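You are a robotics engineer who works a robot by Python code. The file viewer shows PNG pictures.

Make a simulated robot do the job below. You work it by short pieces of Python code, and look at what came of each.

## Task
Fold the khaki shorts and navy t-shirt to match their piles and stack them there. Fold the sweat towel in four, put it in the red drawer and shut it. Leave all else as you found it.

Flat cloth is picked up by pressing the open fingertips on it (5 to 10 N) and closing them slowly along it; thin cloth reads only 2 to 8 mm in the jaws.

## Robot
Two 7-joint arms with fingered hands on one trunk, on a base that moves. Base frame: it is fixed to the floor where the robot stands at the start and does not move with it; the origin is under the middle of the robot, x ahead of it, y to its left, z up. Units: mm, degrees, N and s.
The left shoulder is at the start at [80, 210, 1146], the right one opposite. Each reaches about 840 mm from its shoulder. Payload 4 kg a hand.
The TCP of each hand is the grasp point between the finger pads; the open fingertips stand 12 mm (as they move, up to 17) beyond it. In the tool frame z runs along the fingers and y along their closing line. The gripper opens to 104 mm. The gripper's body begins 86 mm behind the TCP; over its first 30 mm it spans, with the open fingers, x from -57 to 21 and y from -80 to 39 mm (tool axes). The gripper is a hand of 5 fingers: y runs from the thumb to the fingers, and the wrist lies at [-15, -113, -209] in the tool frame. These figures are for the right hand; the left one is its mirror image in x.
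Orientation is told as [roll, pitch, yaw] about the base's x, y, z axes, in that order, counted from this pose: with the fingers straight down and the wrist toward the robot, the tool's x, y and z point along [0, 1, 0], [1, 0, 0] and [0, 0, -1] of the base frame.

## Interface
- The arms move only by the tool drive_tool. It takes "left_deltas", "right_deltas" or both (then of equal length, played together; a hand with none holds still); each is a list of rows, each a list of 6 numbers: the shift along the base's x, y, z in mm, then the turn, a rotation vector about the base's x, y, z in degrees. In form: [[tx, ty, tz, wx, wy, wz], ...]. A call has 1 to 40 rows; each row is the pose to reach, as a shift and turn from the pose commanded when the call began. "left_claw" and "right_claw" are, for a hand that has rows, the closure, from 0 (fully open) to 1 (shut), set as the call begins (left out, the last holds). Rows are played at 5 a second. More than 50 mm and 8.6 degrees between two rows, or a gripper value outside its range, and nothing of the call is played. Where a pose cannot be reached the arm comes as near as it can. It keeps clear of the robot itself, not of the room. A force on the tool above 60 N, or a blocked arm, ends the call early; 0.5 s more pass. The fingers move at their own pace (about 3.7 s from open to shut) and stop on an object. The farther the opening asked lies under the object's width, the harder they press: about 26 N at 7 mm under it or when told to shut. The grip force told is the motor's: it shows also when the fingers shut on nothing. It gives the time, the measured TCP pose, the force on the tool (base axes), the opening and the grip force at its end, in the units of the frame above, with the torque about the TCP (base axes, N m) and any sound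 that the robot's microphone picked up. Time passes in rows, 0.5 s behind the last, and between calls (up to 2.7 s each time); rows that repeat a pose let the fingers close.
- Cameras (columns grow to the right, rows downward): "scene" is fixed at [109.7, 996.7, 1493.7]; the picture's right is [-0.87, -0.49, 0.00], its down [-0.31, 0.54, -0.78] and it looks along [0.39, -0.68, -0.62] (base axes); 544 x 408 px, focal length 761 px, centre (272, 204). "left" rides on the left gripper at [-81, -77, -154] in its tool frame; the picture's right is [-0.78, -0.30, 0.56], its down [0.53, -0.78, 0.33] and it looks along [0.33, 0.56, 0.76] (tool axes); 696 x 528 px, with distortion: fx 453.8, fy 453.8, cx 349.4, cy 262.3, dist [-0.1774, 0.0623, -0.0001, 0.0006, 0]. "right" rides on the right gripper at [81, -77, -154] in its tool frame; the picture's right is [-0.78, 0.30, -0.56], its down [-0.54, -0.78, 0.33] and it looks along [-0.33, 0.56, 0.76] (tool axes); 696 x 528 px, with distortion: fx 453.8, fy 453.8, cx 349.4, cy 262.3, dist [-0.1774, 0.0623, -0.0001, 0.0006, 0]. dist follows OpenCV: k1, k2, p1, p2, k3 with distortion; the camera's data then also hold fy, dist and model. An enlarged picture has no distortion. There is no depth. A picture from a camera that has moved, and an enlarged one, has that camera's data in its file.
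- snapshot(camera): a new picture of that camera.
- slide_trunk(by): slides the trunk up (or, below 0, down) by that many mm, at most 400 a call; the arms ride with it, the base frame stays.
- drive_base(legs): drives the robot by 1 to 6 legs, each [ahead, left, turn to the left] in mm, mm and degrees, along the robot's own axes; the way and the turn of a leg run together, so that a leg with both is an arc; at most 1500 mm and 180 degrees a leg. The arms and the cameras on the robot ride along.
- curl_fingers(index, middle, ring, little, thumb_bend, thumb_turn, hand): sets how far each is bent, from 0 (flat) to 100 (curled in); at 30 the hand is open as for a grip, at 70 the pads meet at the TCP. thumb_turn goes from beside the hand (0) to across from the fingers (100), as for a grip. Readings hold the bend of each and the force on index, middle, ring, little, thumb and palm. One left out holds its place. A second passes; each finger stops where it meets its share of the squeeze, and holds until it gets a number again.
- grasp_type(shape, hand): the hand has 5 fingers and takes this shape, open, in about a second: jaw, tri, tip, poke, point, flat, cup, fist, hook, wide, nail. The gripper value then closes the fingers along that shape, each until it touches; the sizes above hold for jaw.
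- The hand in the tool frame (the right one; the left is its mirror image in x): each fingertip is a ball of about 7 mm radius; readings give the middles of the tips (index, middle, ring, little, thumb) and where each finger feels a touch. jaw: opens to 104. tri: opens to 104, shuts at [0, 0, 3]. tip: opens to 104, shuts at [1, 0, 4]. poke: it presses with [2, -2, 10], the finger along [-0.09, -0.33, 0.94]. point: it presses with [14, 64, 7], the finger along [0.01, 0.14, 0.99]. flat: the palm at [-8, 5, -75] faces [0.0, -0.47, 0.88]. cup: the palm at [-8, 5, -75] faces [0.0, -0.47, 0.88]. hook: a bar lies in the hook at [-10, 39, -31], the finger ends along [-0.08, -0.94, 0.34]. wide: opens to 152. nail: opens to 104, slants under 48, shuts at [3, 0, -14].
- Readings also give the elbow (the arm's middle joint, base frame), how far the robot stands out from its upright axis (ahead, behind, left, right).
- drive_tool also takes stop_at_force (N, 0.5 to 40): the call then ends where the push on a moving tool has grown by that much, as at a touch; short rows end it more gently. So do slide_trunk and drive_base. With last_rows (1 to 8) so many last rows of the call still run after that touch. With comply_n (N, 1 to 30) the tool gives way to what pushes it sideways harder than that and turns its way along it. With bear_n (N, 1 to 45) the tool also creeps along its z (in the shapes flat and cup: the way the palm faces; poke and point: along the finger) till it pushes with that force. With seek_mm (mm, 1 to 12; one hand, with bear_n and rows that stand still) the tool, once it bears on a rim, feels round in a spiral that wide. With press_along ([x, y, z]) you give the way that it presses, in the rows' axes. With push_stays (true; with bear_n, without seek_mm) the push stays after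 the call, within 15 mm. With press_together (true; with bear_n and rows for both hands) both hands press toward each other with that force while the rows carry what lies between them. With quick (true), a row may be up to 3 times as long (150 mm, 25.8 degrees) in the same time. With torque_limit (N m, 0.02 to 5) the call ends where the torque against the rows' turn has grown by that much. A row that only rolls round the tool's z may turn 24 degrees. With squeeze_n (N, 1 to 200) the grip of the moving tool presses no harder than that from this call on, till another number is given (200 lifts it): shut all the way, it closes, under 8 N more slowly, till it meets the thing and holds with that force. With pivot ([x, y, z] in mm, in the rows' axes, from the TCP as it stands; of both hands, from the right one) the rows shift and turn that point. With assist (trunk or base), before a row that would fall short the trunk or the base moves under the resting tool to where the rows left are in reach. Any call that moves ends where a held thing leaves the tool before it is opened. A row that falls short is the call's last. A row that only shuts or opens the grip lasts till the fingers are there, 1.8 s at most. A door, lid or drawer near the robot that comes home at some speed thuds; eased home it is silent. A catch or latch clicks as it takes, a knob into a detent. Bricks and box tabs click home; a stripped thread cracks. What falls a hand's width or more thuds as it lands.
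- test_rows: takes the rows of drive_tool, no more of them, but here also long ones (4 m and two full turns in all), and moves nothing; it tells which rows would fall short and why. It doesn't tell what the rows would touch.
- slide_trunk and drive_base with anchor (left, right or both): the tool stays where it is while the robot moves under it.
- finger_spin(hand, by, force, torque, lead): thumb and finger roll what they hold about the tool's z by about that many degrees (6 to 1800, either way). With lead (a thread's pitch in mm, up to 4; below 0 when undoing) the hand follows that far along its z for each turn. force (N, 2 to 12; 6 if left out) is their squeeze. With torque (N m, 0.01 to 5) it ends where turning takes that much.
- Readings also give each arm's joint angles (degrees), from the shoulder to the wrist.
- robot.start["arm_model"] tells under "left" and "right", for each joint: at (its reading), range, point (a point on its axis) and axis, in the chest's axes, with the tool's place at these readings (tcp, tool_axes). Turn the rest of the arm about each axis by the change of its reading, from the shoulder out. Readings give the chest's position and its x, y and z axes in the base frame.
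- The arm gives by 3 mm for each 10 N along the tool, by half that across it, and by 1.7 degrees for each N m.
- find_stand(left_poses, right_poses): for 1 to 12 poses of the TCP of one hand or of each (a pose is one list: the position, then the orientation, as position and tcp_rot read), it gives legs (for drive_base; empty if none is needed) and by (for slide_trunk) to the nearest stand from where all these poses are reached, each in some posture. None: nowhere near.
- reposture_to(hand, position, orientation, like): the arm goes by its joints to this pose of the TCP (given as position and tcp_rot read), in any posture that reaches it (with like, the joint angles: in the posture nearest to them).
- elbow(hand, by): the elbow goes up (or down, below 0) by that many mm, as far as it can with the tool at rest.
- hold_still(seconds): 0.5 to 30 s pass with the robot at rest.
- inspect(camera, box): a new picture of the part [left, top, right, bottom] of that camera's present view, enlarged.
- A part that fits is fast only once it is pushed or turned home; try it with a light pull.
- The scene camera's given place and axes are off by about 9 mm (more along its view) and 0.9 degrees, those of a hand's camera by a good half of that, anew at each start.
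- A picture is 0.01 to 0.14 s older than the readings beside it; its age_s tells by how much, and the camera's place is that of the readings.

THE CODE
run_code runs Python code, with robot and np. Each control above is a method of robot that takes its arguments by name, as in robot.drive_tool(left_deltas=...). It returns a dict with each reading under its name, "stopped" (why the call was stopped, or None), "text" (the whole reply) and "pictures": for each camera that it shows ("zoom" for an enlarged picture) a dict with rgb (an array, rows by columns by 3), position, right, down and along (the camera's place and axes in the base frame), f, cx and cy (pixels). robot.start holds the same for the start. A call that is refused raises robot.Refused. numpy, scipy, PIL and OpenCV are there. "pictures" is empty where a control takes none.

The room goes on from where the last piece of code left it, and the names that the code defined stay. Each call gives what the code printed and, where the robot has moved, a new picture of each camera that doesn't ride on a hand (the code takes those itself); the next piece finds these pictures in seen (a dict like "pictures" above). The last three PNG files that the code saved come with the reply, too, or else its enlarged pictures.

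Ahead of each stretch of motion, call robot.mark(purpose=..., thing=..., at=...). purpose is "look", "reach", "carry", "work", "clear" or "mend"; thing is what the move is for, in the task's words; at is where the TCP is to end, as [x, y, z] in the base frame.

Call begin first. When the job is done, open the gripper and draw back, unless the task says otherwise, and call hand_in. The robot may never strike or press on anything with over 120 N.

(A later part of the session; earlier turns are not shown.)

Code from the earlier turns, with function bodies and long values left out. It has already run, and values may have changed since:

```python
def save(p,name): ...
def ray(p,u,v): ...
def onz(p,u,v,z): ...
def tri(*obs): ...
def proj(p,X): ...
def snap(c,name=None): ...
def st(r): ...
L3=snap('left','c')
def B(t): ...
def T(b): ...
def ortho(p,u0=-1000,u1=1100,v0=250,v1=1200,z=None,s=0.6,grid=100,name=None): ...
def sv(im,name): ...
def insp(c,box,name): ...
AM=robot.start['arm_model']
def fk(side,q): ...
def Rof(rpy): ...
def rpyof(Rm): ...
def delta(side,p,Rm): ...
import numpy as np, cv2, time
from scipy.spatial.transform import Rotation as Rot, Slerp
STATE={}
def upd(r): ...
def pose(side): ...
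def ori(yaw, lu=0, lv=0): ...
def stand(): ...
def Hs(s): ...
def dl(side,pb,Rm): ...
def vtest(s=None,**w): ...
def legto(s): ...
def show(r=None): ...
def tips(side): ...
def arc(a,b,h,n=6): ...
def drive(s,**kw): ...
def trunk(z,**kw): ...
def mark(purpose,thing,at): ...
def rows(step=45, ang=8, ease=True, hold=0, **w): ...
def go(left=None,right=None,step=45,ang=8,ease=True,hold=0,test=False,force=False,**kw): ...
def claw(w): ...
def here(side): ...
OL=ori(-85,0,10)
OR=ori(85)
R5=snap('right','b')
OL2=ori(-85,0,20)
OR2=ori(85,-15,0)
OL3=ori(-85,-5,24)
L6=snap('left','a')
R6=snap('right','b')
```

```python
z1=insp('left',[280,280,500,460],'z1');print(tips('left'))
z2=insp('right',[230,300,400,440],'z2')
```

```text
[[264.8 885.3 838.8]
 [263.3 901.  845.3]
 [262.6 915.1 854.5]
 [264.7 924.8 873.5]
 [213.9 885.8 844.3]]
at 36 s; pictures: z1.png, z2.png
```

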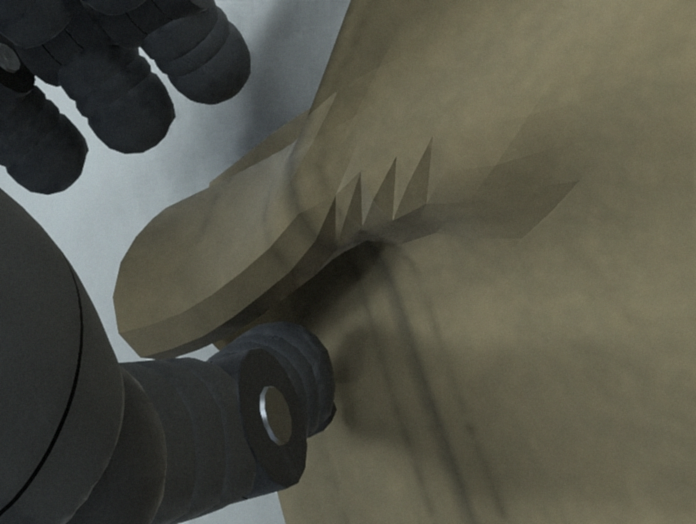

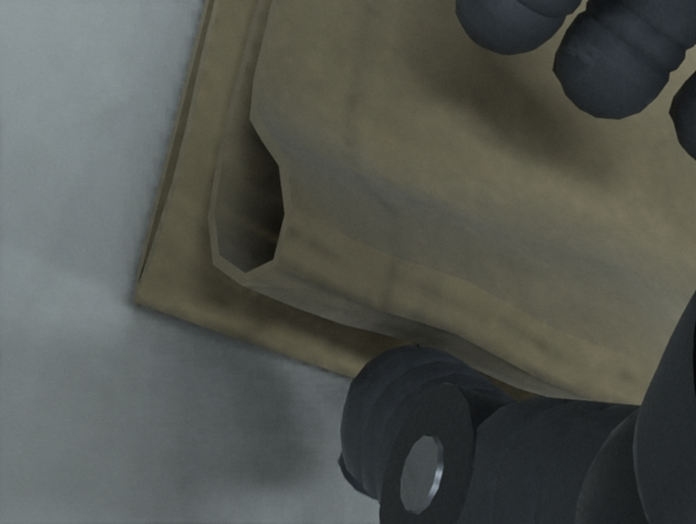

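```python
mark('clear','khaki shorts',[250,850,930])
OL4=ori(-85,0,30)
go(left=[([272,893,843],OL4),([272,885,880],OL4),([200,800,960],ori(-65,0,20))],right=[([357,465,875],OR2),([360,470,920],OR2),([380,520,1030],ori(70,-10,0))],test=True)
r=go(left=[([272,893,843],OL4)],right=[([357,465,880],OR2)],step=10)
r=go(left=[([272,885,880],OL4),([200,800,980],ori(-65,0,20))],right=[([360,470,920],OR2),([380,520,1030],ori(70,-10,0))],step=40)
L7=snap('left','a');R7=snap('right','b')
sv(np.hstack([ortho(L7,-50,450,350,1050,z=828,s=1.2,grid=50),ortho(R7,-50,450,350,1050,z=828,s=1.2,grid=50)]),'o1')
```

```text
7 rows: every row is in reach
rows 5 wall 18
t 37.5 stopped None stand [ -20.4  250.   -17.8 1259.6]
  left p [272.2 892.6 842.7] z [-0.0, 0.5, -0.87] y [1.0, 0.07, 0.04] F [-4.4 -0.5 -0.7] w 36.8 g 0.1 ff [0.0, 0.1, 0.1, 0.1, 0.0, 0.0] elbow [ -74.3  609.1 1093. ]
  right p [356.7 464.7 880.2] z [-0.26, 0.0, -0.97] y [-0.96, 0.08, 0.26] F [-0.6 -1.2 -0.2] w 37.7 g 0.1 ff [0.1, 0.0, 0.1, 0.0, 0.0, 0.0] elbow [ 418.3  184.4 1065. ]
  > left joints allow a turn about the tool's z of: [10.0, 0.0]
  > right joints allow a turn about the tool's z of: [40.0, -90.0]
rows 6 wall 10
t 39.2 stopped None stand [ -20.4  250.   -17.8 1259.1]
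  left p [199.2 799.7 980.9] z [0.01, 0.34, -0.94] y [0.91, 0.39, 0.15] F [-0.6  0.6  0.5] w 36.8 g 0.1 ff [0.0, 0.0, 0.0, 0.0, 0.0, 0.0] elbow [-167.9  594.4 1039. ]
  right p [ 380.9  520.7 1030.7] z [-0.18, -0.0, -0.98] y [-0.92, 0.34, 0.17] F [-0.1 -2.2 -1.5] w 37.7 g 0.0 ff [0.0, 0.0, 0.0, 0.0, 0.0, 0.0] elbow [ 473.8  207.8 1142. ]
  > left joints allow a turn about the tool's z of: [110.0, -140.0]
  > right joints allow a turn about the tool's z of: [220.0, -110.0]
at 39 s; pictures: scene, a.png, b.png, o1.png
```

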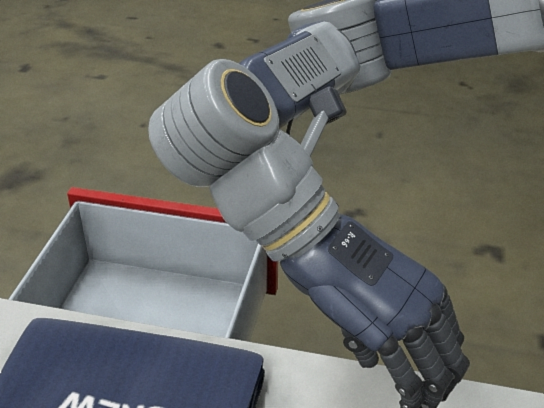

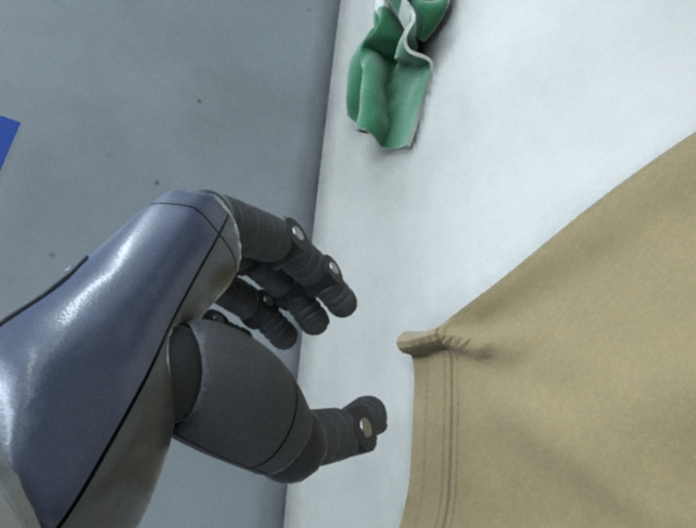

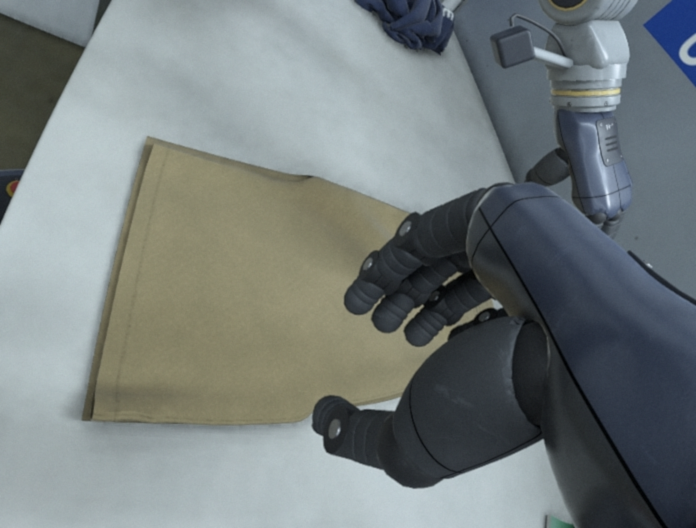

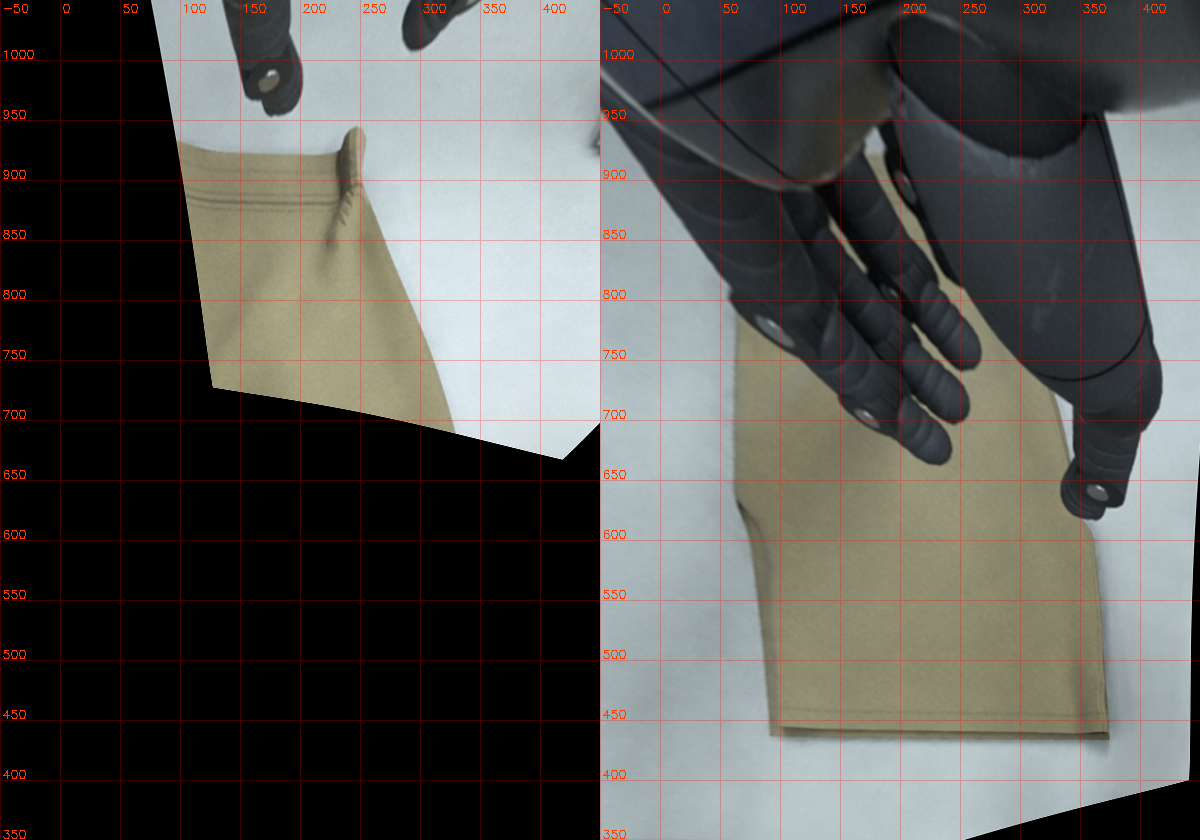

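```python
def tt(*o):
    X,e=tri(*o);return T(X),e
for n,a,b in [('waist1',(323,195),(546,129)),('waist2',(338,198),(527,141)),('hem1',(394,191),(493,159)),('hem2',(412,191),(478,169)),('hem3',(427,200),(450,178))]:
    print(n,tt((L3,*a),(R5,*b)))
sv(np.hstack([ortho(L3,-850,-400,330,730,z=850,s=1.5,grid=50),ortho(R5,-850,-400,330,730,z=850,s=1.5,grid=50)]),'o1')
z1=insp('left',[370,300,510,400],'z1')
for z in [0,200,400,600,800]: print(z,T(onz(R5,166,79,z)),T(onz(R5,198,0,z)),T(onz(R5,40,0,z)),T(onz(R7,85,45,z)),T(onz(L3,463,436,z)))
print(tt((R5,166,79),(R7,85,45)))
```

```text
waist1 (array([-564.3,  654.1,  844.3]), [5.4, 5.4])
waist2 (array([-550.7,  646. ,  827.6]), [4.2, 4.2])
hem1 (array([-468.2,  586.5,  838. ]), [3.7, 3.7])
hem2 (array([-447.5,  572.6,  834.8]), [4.1, 4.1])
hem3 (array([-438.9,  559.8,  817. ]), [3.6, 3.6])
0 [-1108.1   197.1     0. ] [-1478.1   121.5     0. ] [-1113.8  -182.8     0. ] [-1120.3   183.8     0. ] [-787.2  402.     0. ]
200 [-926.5  234.4  200. ] [-1224.6   173.4   200. ] [-931.1  -71.8  200. ] [-852.7  223.4  200. ] [-720.6  370.8  200. ]
400 [-744.9  271.6  400. ] [-971.1  225.4  400. ] [-748.3   39.3  400. ] [-585.1  263.   400. ] [-654.1  339.5  400. ]
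600 [-563.2  308.9  600. ] [-717.6  277.3  600. ] [-565.6  150.3  600. ] [-317.5  302.6  600. ] [-587.5  308.2  600. ]
800 [-381.6  346.1  800. ] [-464.2  329.3  800. ] [-382.8  261.3  800. ] [-50.  342.3 800. ] [-521.  277.  800.]
(array([-1087.4,   195. ,    23.7]), [6.4, 6.4])
at 39 s; pictures: o1.png, z1.png
```

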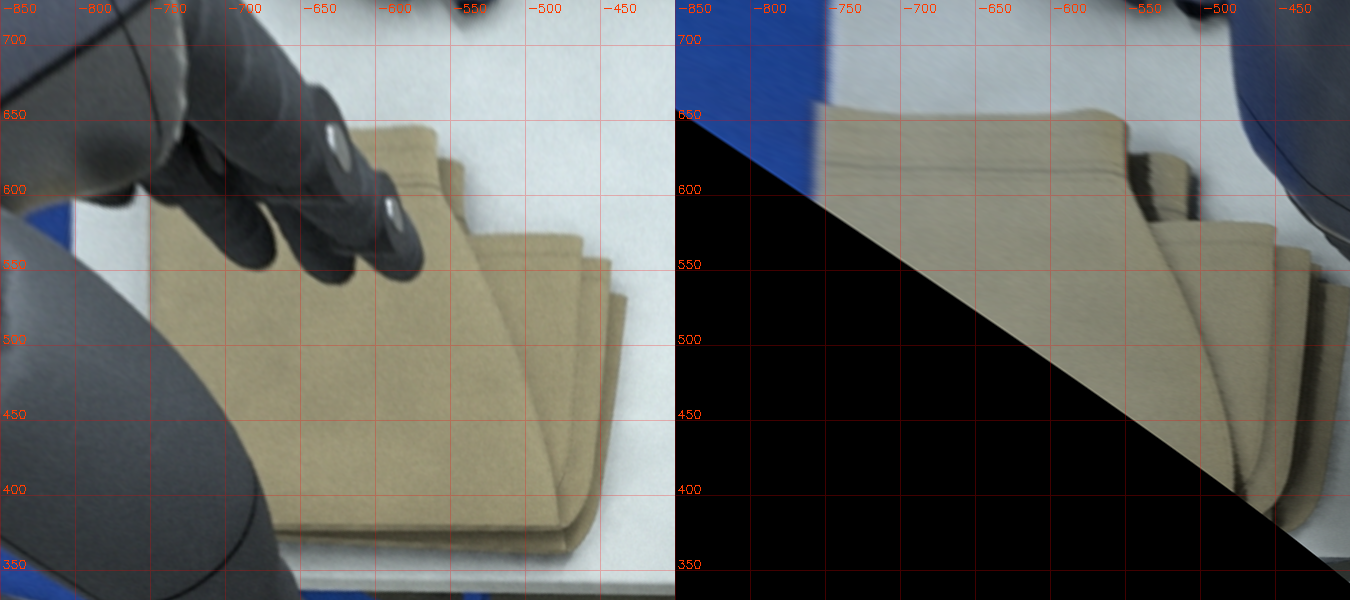

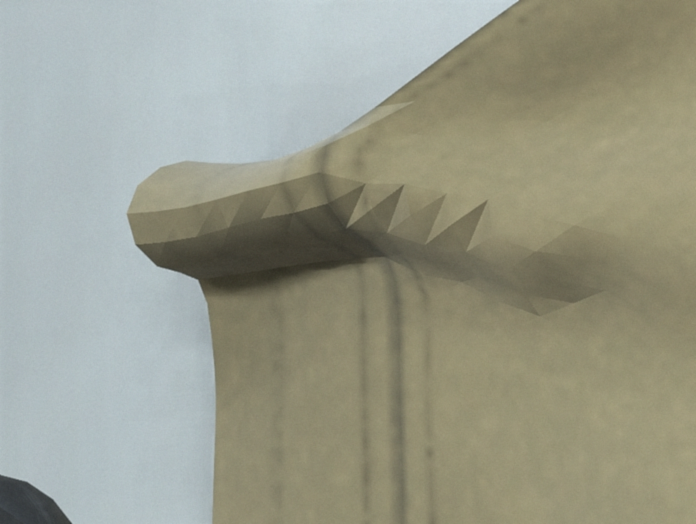

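```python
mark('reach','khaki shorts',[90,645,838])
GL=ori(-5,5,0);GR=ori(5,-5,0)
PL=ori(-5,5,48);PR=ori(5,-5,48)
print(vtest((-600,0,0,1260),left=[([-727,660,1110],ori(-5,5,15)),([-727,410,865],PL),([-727,350,865],PL)],right=[([-505,660,1110],ori(5,-5,15)),([-505,410,865],PR),([-505,350,865],PR)]))
r=go(left=[([105,680,930],ori(-20,5,5)),([90,645,870],GL)],right=[([335,610,930],ori(20,-5,0)),([312,645,870],GR)],left_claw=claw(70),right_claw=claw(70))
L8=snap('left','a');R8=snap('right','b');print(tips('left'),tips('right'))
sv(np.hstack([ortho(L8,-50,450,450,950,z=828,s=1.2,grid=50),ortho(R8,-50,450,450,950,z=828,s=1.2,grid=50)]),'o1')
```

```text
right hand would fall short: row 2, 3 (row 2: joint 3 at its end (1 is at the shoulder); short by 30.0 mm and 3.0 degrees; another posture of the arm reaches the last pose; with assist the robot looks for a place from which the rows are in reach)
rows 10 wall 2
t 41.6 stopped None stand [ -20.3  250.1  -17.8 1260.3]
  left p [ 90.4 644.9 869.9] z [0.09, -0.0, -1.0] y [0.09, 1.0, 0.0] F [-1.5  1.2  0.7] w 69.7 g 0.2 ff [0.0, 0.0, 0.0, 0.0, 0.0, 0.0] elbow [-205.2  415.4  961. ]
  right p [311.5 644.2 868.8] z [-0.08, -0.01, -1.0] y [-0.09, 1.0, -0.0] F [ 0.1 -0.8  0.1] w 68.5 g 0.1 ff [0.1, 0.0, 0.0, 0.1, 0.0, 0.0] elbow [ 420.4  241.3 1054. ]
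  > left joints allow a turn about the tool's z of: [250.0, -40.0]
  > right joints allow a turn about the tool's z of: [100.0, -170.0]
[[100.1 686.1 866.8]
 [ 83.7 688.5 865. ]
 [ 67.2 689.9 867.7]
 [ 51.3 693.3 879.2]
 [ 87.  601.9 867.3]] [[301.6 685.4 865.3]
 [318.4 686.3 863.5]
 [335.5 688.9 866.4]
 [350.3 692.5 877.7]
 [315.5 601.7 865.5]]
at 42 s; pictures: scene, a.png, b.png, o1.png
```

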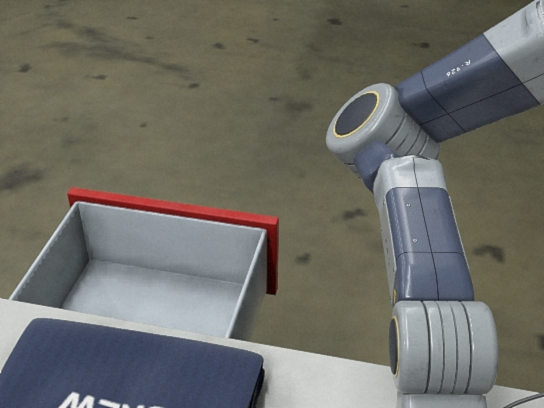

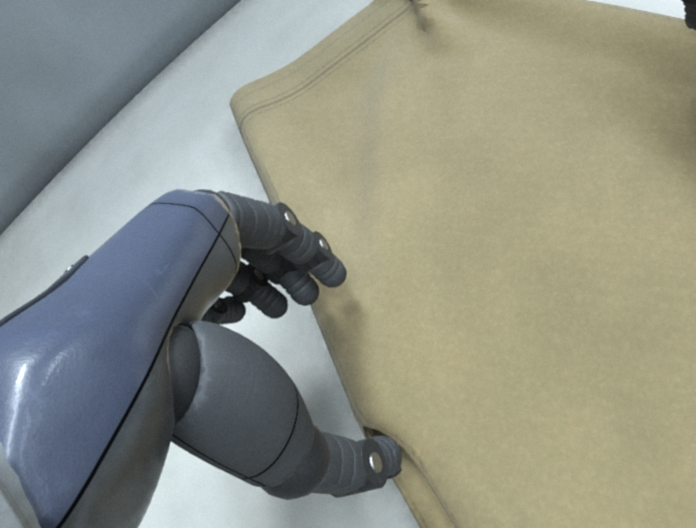

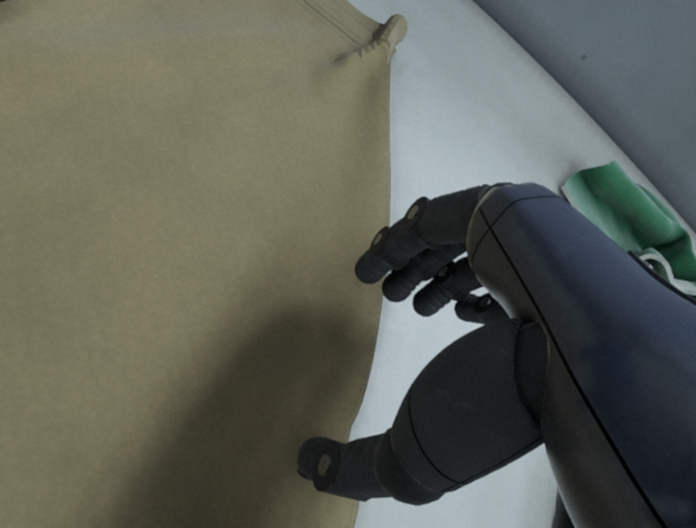

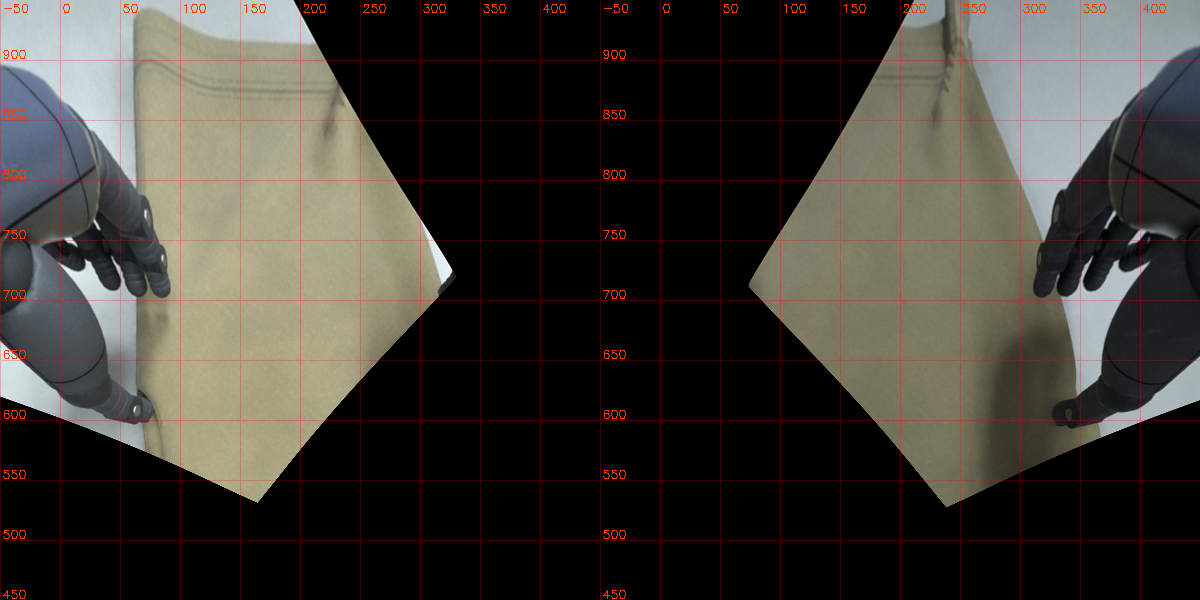

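```python
def press(sides,n=8,k=6):
    z=[[0,0,0,0,0,0]]*k
    r=robot.drive_tool(**{s+'_deltas':z for s in sides},bear_n=n,press_along=[0,0,-1]);show(r);return r
def pinch(sides,w,shift=None,n=7):
    k=int(np.ceil(w/104*3.7*5));out={}
    for s in sides:
        sh=np.zeros(3) if not shift or s not in shift else B(shift[s])
        out[s+'_deltas']=[[*(sh*min(1,(i+1)/k)),0,0,0] for i in range(k+2)];out[s+'_claw']=1
    t0=time.time();r=robot.drive_tool(**out,bear_n=n,press_along=[0,0,-1]);print('wall %.0f'%(time.time()-t0));show(r);return r
BOTH=['left','right']
r=go(left=[([100,645,841],GL)],right=[([313,645,841],GR)],step=20)
r=press(BOTH,8,6)
print(tips('left'),tips('right'))
```

```text
rows 2 wall 9
t 42.5 stopped None stand [ -20.3  250.1  -17.8 1260.3]
  left p [100.  644.7 841.2] z [0.09, -0.0, -1.0] y [0.09, 1.0, 0.01] F [-1.5  1.9  2.3] w 69.7 g 0.0 ff [0.0, 0.0, 0.0, 0.0, 0.0, 0.0] elbow [-206.1  412.5  961. ]
  right p [313.3 644.7 841.5] z [-0.09, 0.01, -1.0] y [-0.09, 1.0, 0.01] F [-0.4 -2.3  1.1] w 68.5 g 0.1 ff [0.0, 0.1, 0.0, 0.0, 0.1, 0.0] elbow [ 409.8  234.2 1044. ]
  > left joints allow a turn about the tool's z of: [250.0, -50.0]
  > right joints allow a turn about the tool's z of: [110.0, -170.0]
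t 44.2 stopped None stand [ -20.3  250.1  -17.8 1260.4]
  left p [100.3 645.1 836.1] z [0.09, 0.0, -1.0] y [0.09, 1.0, 0.01] F [0.1 0.4 5.9] w 69.7 g 0.0 ff [0.0, 0.0, 0.1, 0.1, 0.0, 0.1] elbow [-207.   409.6  961. ]
  right p [313.1 645.2 835.8] z [-0.09, 0.01, -1.0] y [-0.08, 1.0, 0.02] F [-0.2 -0.   8.9] w 72.0 g 0.0 ff [0.0, 0.1, 0.0, 0.0, 0.0, 0.0] elbow [ 406.9  235.1 1042. ]
  > left joints allow a turn about the tool's z of: [240.0, -60.0]
  > right joints allow a turn about the tool's z of: [120.0, -170.0]
[[110.2 686.3 833.3]
 [ 93.9 688.8 831.6]
 [ 77.4 690.3 834.3]
 [ 61.5 693.6 845.8]
 [ 96.7 602.2 833.1]] [[303.5 686.5 833.2]
 [320.3 687.3 831.4]
 [337.4 689.7 834.1]
 [352.4 693.  845.4]
 [316.6 602.7 831.6]]
at 44 s; pictures: scene
```

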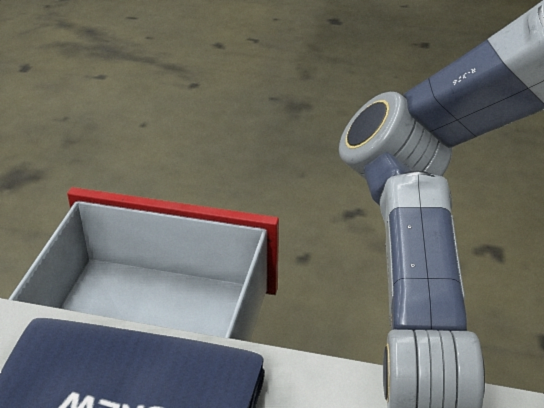

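```python
ZT=821
r=pinch(BOTH,72,n=8)
L8=snap('left','a');R8=snap('right','b');print(tips('left'),tips('right'))
```

```text
wall 137
t 50.9 stopped None stand [ -20.5  250.1  -17.8 1260.4]
  left p [ 99.9 645.4 837.3] z [0.08, 0.0, -1.0] y [0.09, 1.0, 0.01] F [0.3 2.  8.2] w 0.0 g 26.1 ff [0.1, 0.1, 0.0, 0.0, 0.1, 0.1] elbow [-206.1  412.5  961. ]
  right p [310.5 645.3 836.4] z [-0.09, 0.01, -1.0] y [-0.09, 1.0, 0.02] F [-1.8 -0.7  8.7] w 0.0 g 26.1 ff [0.1, 0.0, 0.1, 0.0, 0.0, 0.0] elbow [ 406.9  235.1 1041. ]
  > left joints allow a turn about the tool's z of: [240.0, -60.0]
  > right joints allow a turn about the tool's z of: [120.0, -170.0]
[[106.3 646.6 834.4]
 [ 88.9 647.5 831.6]
 [ 73.3 643.2 835.5]
 [ 57.1 650.2 844.8]
 [ 99.8 628.6 833.4]] [[303.8 648.7 832.8]
 [322.1 651.9 831.5]
 [337.9 647.6 832.9]
 [354.  651.  844.3]
 [311.7 631.  833.3]]
at 51 s; pictures: scene, a.png, b.png
```

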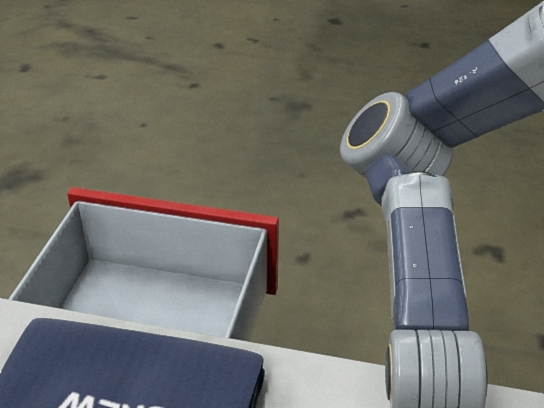

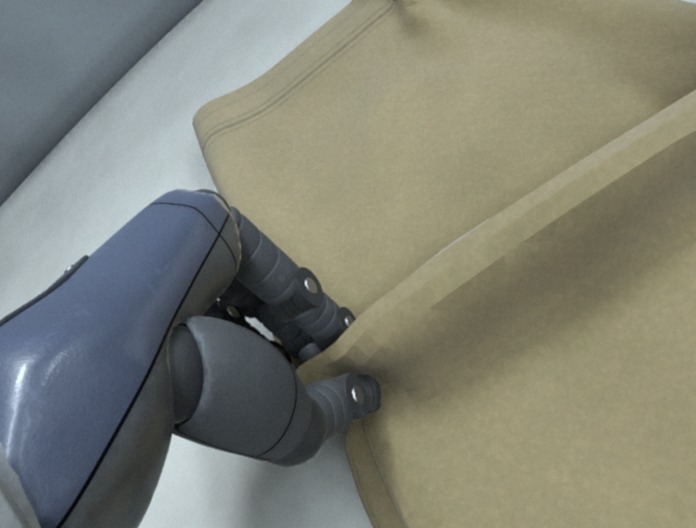

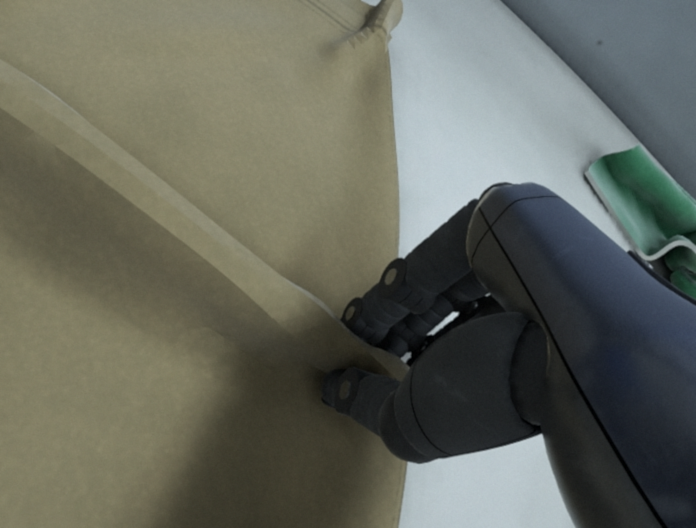

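```python
mark('carry','khaki shorts',[-717,410,865])
r=go(left=[([100,643,900],GL),([100,660,1125],ori(-5,5,12))],right=[([311,643,900],GR),([311,660,1125],ori(5,-5,12))],step=35)
L8=snap('left','a');R8=snap('right','b')
for s in [(-600,0,0,1260),(-600,-60,0,1260),(-600,-60,0,1200),(-600,-100,0,1260),(-560,-60,5,1260)]:
  print(s,vtest(s,left=[([-717,660,1110],ori(-5,5,15)),([-717,410,865],PL),([-717,350,865],PL)],right=[([-506,660,1110],ori(5,-5,15)),([-506,410,865],PR),([-506,350,865],PR)]))
```

```text
rows 10 wall 46
t 53.6 stopped None stand [ -20.4  250.   -17.8 1260.4]
  left p [ 100.1  659.4 1121. ] z [0.08, 0.2, -0.98] y [0.08, 0.98, 0.2] F [ 1.5  0.5 -2.6] w 0.0 g 25.6 ff [0.1, 0.0, 0.0, 0.0, 0.0, 0.0] elbow [ -33.6  461.2 1018. ]
  right p [ 313.1  660.2 1121.2] z [-0.09, 0.2, -0.98] y [-0.08, 0.98, 0.21] F [-3.3 -1.4 -1.6] w 0.0 g 26.0 ff [0.0, 0.1, 0.1, 0.0, 0.0, 0.0] elbow [ 479.7  283.5 1146. ]
  > left joints allow a turn about the tool's z of: [250.0, -110.0]
  > right joints allow a turn about the tool's z of: [140.0, -190.0]
(-600, 0, 0, 1260) every row is in reach
(-600, -60, 0, 1260) every row is in reach
(-600, -60, 0, 1200) every row is in reach
(-600, -100, 0, 1260) every row is in reach
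(-560, -60, 5, 1260) every row is in reach
at 55 s; pictures: scene, a.png, b.png
```

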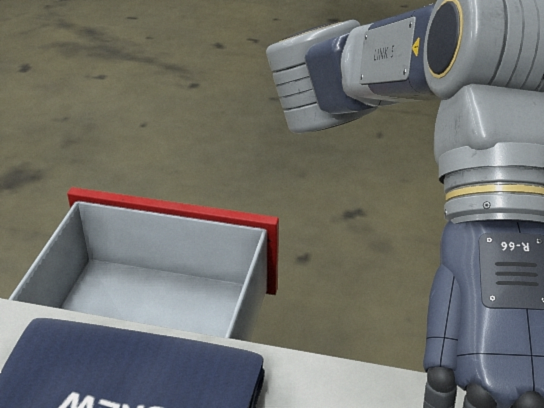

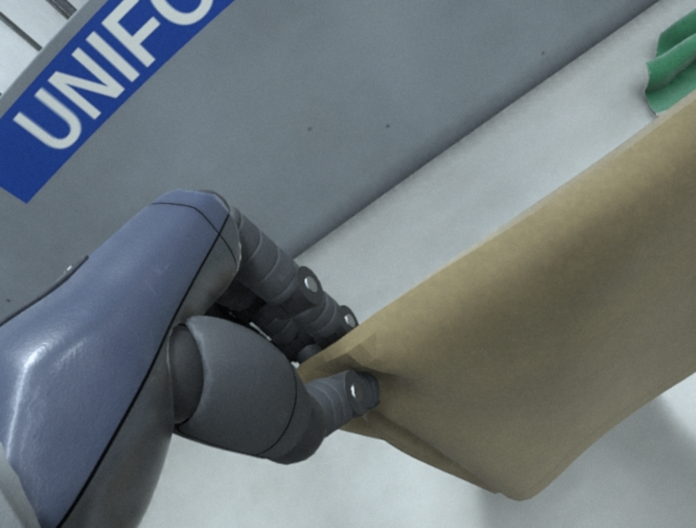

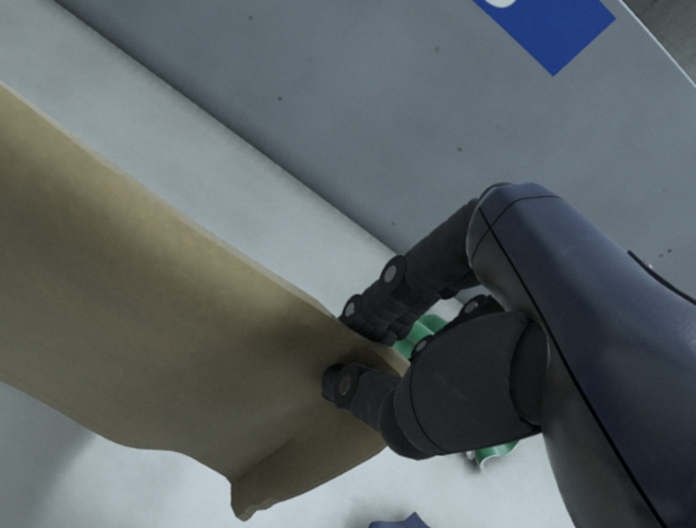

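```python
t0=time.time();drive((-590,-20,0,1260));print(time.time()-t0)
L9=snap('left','a');R9=snap('right','b')
sv(np.hstack([ortho(L9,-900,-300,330,1130,z=845,s=1,grid=50),ortho(R9,-900,-300,330,1130,z=845,s=1,grid=50)]),'o1')
```

```text
t 62.5 stopped None stand [-595.7  -14.9   -0.7 1260.4]
  left p [-603.   414.3 1120.8] z [0.02, 0.22, -0.97] y [-0.21, 0.95, 0.21] F [ 0.4  1.  -1.2] w 0.0 g 25.8 ff [0.0, 0.0, 0.0, 0.0, 0.1, 0.0] elbow [-673.5  184.9 1017. ]
  right p [-400.   478.3 1120.7] z [-0.14, 0.17, -0.98] y [-0.36, 0.91, 0.21] F [-2.6 -1.9 -1.1] w 0.0 g 26.3 ff [0.0, 0.0, 0.0, 0.0, 0.0, 0.0] elbow [-128.6  168.2 1145. ]
146.35124444961548
at 63 s; pictures: scene, a.png, b.png, o1.png
```

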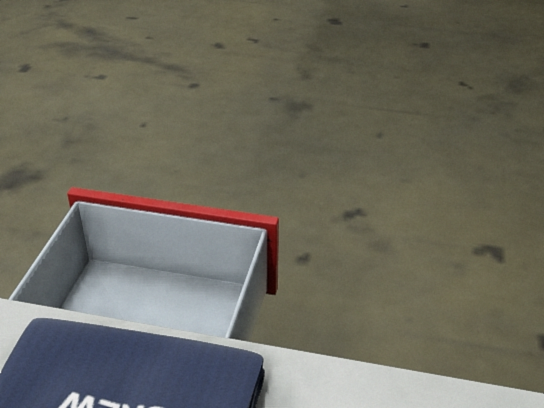

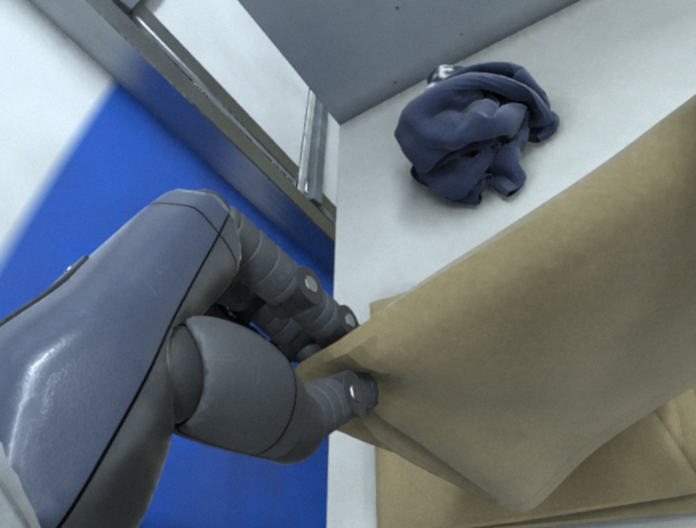

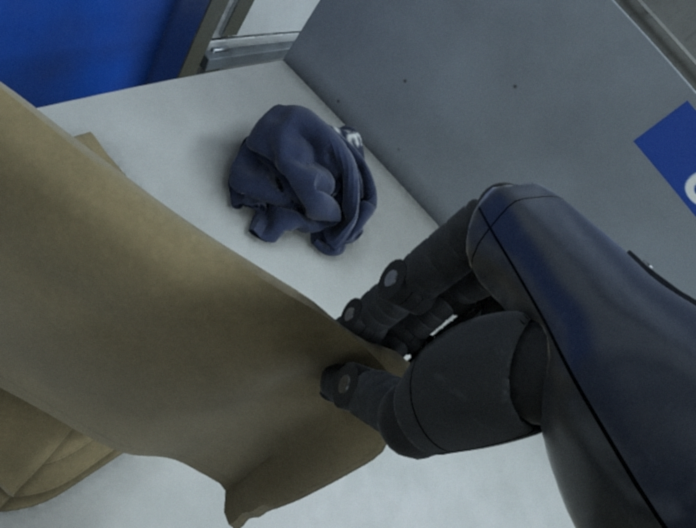

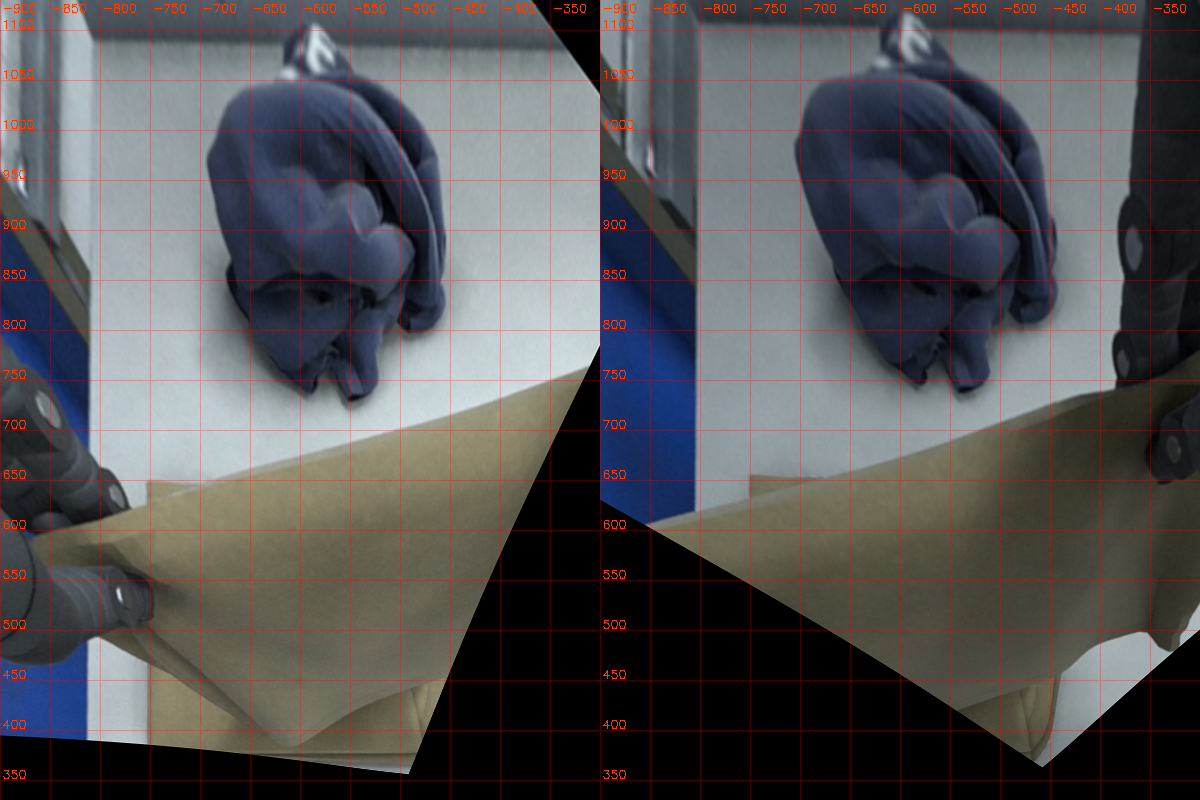

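```python
def both(ul,ur,pts,yaw=5,lean=5):
    return dict(left=[([ul,v,z],ori(-yaw,lean,p)) for v,z,p in pts],right=[([ur,v,z],ori(yaw,-lean,p)) for v,z,p in pts])
w1=both(-715,-503,[(690,1125,15)]);w2=both(-715,-503,[(668,1088,18),(600,1015,28),(500,925,42),(435,878,48)])
go(left=w1['left']+w2['left'],right=w1['right']+w2['right'],test=True)
r=go(**w1,step=35,ang=5,hold=1)
r=go(**w2,step=25)
L10=snap('left','a');R10=snap('right','b')
sv(np.hstack([ortho(L10,-850,-350,330,780,z=853,s=1.2,grid=50),ortho(R10,-850,-350,330,780,z=853,s=1.2,grid=50)]),'o1')
```

```text
16 rows: every row is in reach
rows 11 wall 42
t 66.2 stopped None stand [-595.8  -15.    -0.7 1260.3]
  left p [-715.7  690.1 1124.8] z [0.09, 0.26, -0.96] y [0.08, 0.96, 0.27] F [-1.   0.2 -1. ] w 0.0 g 26.1 ff [0.0, 0.0, 0.0, 0.0, 0.0, 0.1] elbow [-723.8  305.4 1093. ]
  right p [-504.2  690.5 1124.6] z [-0.09, 0.26, -0.96] y [-0.07, 0.96, 0.26] F [-0.6 -0.  -1.2] w 0.0 g 26.2 ff [0.0, 0.0, 0.0, 0.0, 0.0, 0.0] elbow [-255.2  329.4 1201. ]
  > left joints allow a turn about the tool's z of: [90.0, -100.0]
  > right joints allow a turn about the tool's z of: [90.0, -90.0]
rows 16 wall 81
t 70.3 stopped None stand [-595.7  -14.9   -0.7 1260.1]
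  left p [-714.9  434.9  878.1] z [0.08, 0.74, -0.67] y [0.05, 0.66, 0.75] F [-2.2  0.8  0.5] w 0.0 g 26.2 ff [0.1, 0.1, 0.0, 0.0, 0.0, 0.1] elbow [-873.7  -62.6  999. ]
  right p [-503.3  434.6  878.6] z [-0.08, 0.74, -0.67] y [-0.05, 0.66, 0.75] F [1.  0.2 0.8] w 0.0 g 25.9 ff [0.1, 0.0, 0.1, 0.1, 0.0, 0.1] elbow [-204.3   87.1 1023. ]
  > left joints allow a turn about the tool's z of: [130.0, -140.0]
  > right joints allow a turn about the tool's z of: [220.0, -120.0]
at 70 s; pictures: scene, a.png, b.png, o1.png
```

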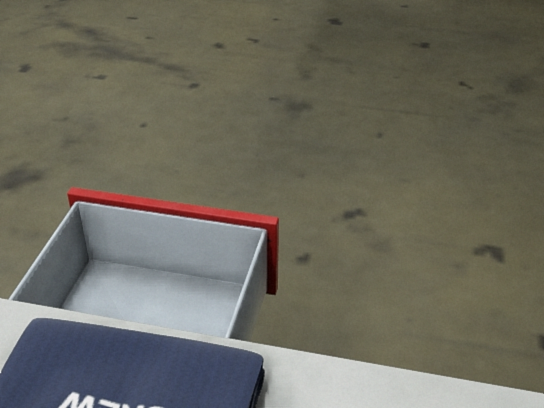

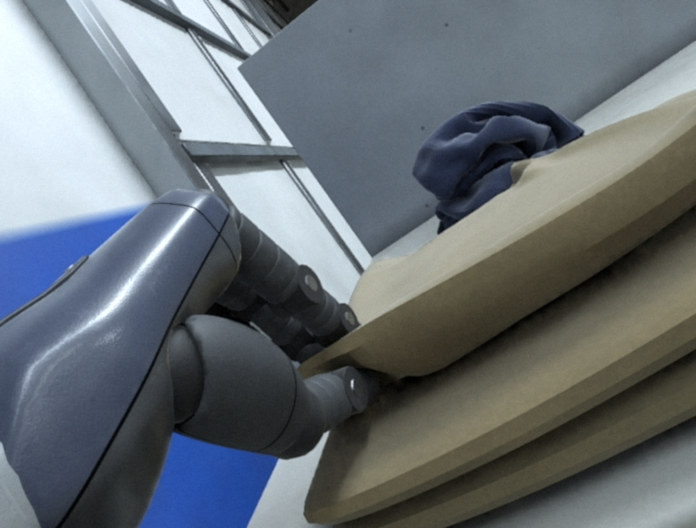

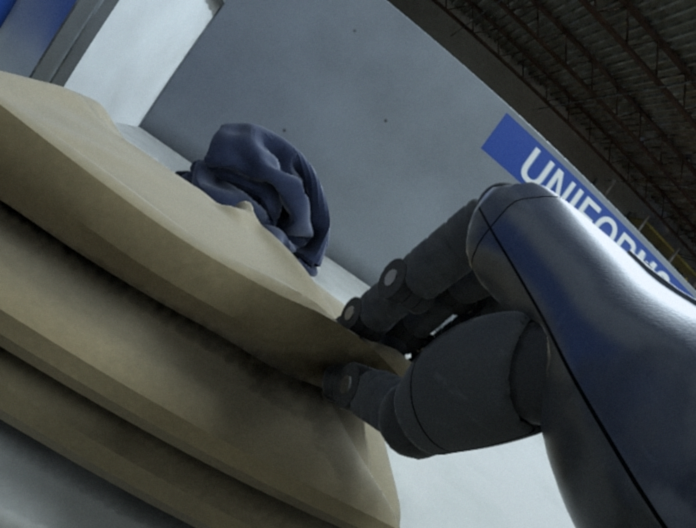

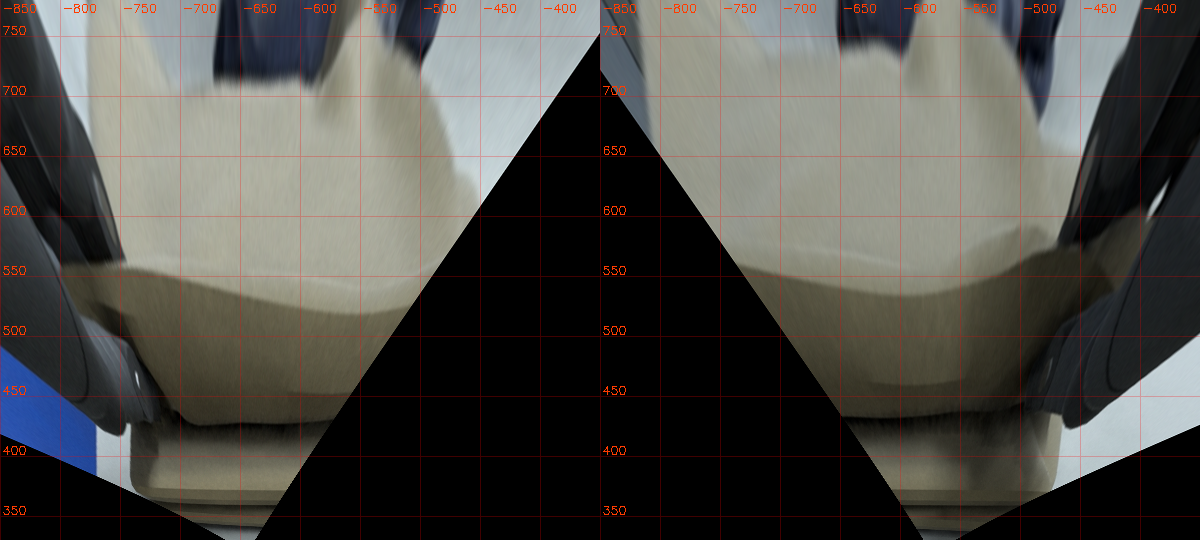

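```python
print('loop',tt((L10,517,162),(R10,246,202)))
print('waist left corner',tt((L10,385,258),(R10,95,97)))
print('pile near-left',T(onz(L10,303,512,843)),'near-right',T(onz(R10,398,510,843)))
print(tips('left'),tips('right'))
z1=insp('left',[330,130,620,330],'z1');z2=insp('right',[60,80,380,330],'z2')
```

```text
loop (array([-573.3,  694.1,  873. ]), [1.9, 1.9])
waist left corner (array([-712.8,  619.9,  879.8]), [4.5, 4.5])
pile near-left [-753.7  393.8  843. ] near-right [-458.6  397.5  843. ]
[[-707.8  441.3  877.8]
 [-727.6  440.6  875.9]
 [-741.9  433.7  876.1]
 [-757.7  431.4  885.7]
 [-714.7  427.4  865.1]] [[-511.1  440.8  878.4]
 [-490.1  442.7  878.4]
 [-475.6  438.   877.4]
 [-459.7  431.1  887.5]
 [-504.5  429.1  867.8]]
at 70 s; pictures: z1.png, z2.png
```

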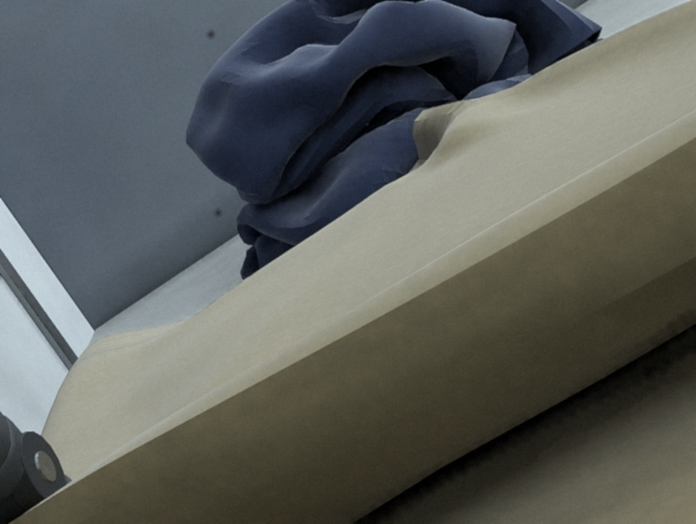

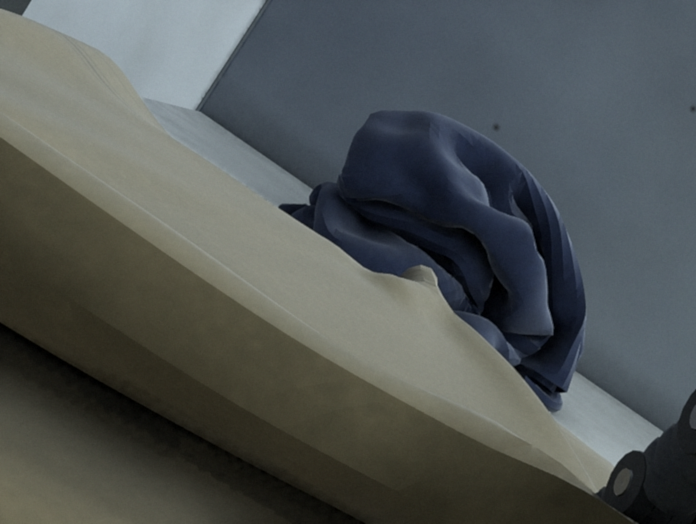

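```python
r=go(**both(-714,-503,[(401,871,52)]),step=12)
mark('clear','khaki shorts',[-714,330,900])
r=go(**both(-714,-503,[(402,877,52),(385,880,52)]),step=5,ease=False,left_claw=claw(26),right_claw=claw(26))
r=go(**both(-714,-503,[(340,890,52)]),step=18)
L11=snap('left','a');R11=snap('right','b')
```

```text
4 rows: right hand would fall short: row 2, 3, 4 (row 2: joint 3 at its end (1 is at the shoulder); short by 8.0 mm and 1.0 degrees; another posture of the arm reaches the last pose; with assist the robot looks for a place from which the rows are in reach)
Traceback (most recent call last):
  File "code30", line 1, in <module>
    r=go(**both(-714,-503,[(401,871,52)]),step=12)
RuntimeError: not in reach
at 70 s; pictures: scene
```

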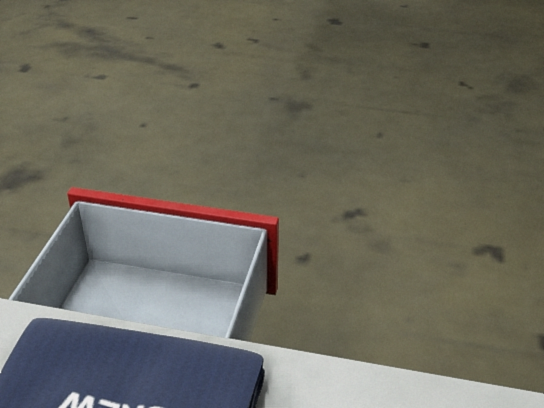

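```python
print(STATE['left_joint angles'],STATE['right_joint angles'])
for p in [48,44,40]:
    print(p,go(**both(-714,-503,[(401,871,p),(340,890,p)]),step=12,test=True)[:0])
def ik(side,pc,Rc,q0,w=None,lim=6):
    from scipy.optimize import least_squares
    rg=np.array(AM[side]['range']);q0=np.clip(np.array(q0,float),rg[:,0]+lim+.1,rg[:,1]-lim-.1)
    def f(q):
        p,R_,_=fk(side,q);return np.r_[p-pc,Rot.from_matrix(R_@Rc.T).as_rotvec(degrees=True)*4,(q-q0)*0.01]
    s=least_squares(f,q0,bounds=(rg[:,0]+lim,rg[:,1]-lim));return s.x,np.linalg.norm(s.fun[:6])
def tochest(p,Rm,s=None):
    H=np.linalg.inv(Hs(s or stand()));return H[:3,:3]@B(p)+H[:3,3],H[:3,:3]@Rm
def postures(side,p,Rm,s=None,n=30):
    pc,Rc=tochest(p,Rm,s);rg=np.array(AM[side]['range']);out=[];rs=np.random.RandomState(0)
    for i in range(n):
        q,e=ik(side,pc,Rc,rs.uniform(rg[:,0],rg[:,1])*0.7)
        if e<2:
            H=Hs(s or stand());el=T(H[:3,:3]@fk(side,q)[2][3]+H[:3,3])
            out.append((np.min(np.minimum(q-rg[:,0],rg[:,1]-q)),q,el))
    out.sort(key=lambda x:-x[0]);return out
for m,q,el in postures('right',[-503,401,871],ori(5,-5,52))[:12]: print(round(m),q,el)
```

```text
[-26.6, -25.8, 2.8, 99.3, -119.3, -22.0, 125.0] [79.1, 34.6, -146.7, 97.9, -77.5, -59.8, 112.1]
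10 rows: right hand would fall short: row 2, 3, 4, 5, 6, 7, 8, 9, 10 (row 2: joint 3 at its end (1 is at the shoulder); short by 6.0 mm and 0.0 degrees; another posture of the arm reaches the last pose; with assist the robot looks for a place from which the rows are in reach)
48 
10 rows: right hand would fall short: row 3, 4, 5, 6, 7, 8, 9, 10 (row 3: joint 3 at its end (1 is at the shoulder); short by 13.0 mm and 1.0 degrees; another posture of the arm reaches the last pose; with assist the robot looks for a place from which the rows are in reach)
44 
10 rows: right hand would fall short: row 3, 4, 5, 6, 7, 8, 9, 10 (row 3: joint 3 at its end (1 is at the shoulder); short by 8.0 mm and 2.0 degrees; another posture of the arm reaches the last pose; with assist the robot looks for a place from which the rows are in reach)
40 
40 [ -37.7  -26.4   -0.4   94.9 -119.2  -37.5  125.8] [-292.5  -59.5  999.9]
40 [ -39.4  -26.4    0.5   94.9 -118.   -38.2  125.2] [-289.2  -56.9  999.9]
39 [-47.2 -26.5   4.3  94.9  67.   41.4 -57.1] [-274.4  -44.3 1000.2]
39 [-25.3 -26.7  -6.4  94.9  51.3  32.9 -48.8] [-318.1  -76.6 1000.7]
39 [ -56.3  -27.     8.6   94.9 -107.7  -45.2  120.8] [-258.4  -28.1 1001.4]
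39 [-18.2 -27.2  -9.7  94.9  44.8  30.5 -44.7] [-333.9  -85.1 1001.8]
39 [-14.4 -27.5 -11.5  94.9  41.   29.3 -42.1] [-342.8  -89.3 1002.7]
38 [-13.7 -27.6 -11.8  94.9  40.2  29.1 -41.6] [-344.5  -90.  1002.8]
38 [ -5.9 -28.4 -15.2  94.9  31.1  26.9 -35.1] [-363.8  -97.4 1005.2]
37 [ -4.8 -28.6 -15.7  94.9  29.6  26.6 -34. ] [-366.7  -98.4 1005.6]
37 [ -2.3 -28.9 -16.7  94.9  26.2  26.  -31.6] [-373.2 -100.4 1006.5]
35 [  9.6 -31.  -21.3  94.9   7.5  24.2 -17.3] [-406.9 -107.8 1012.3]
at 70 s; pictures: scene
```

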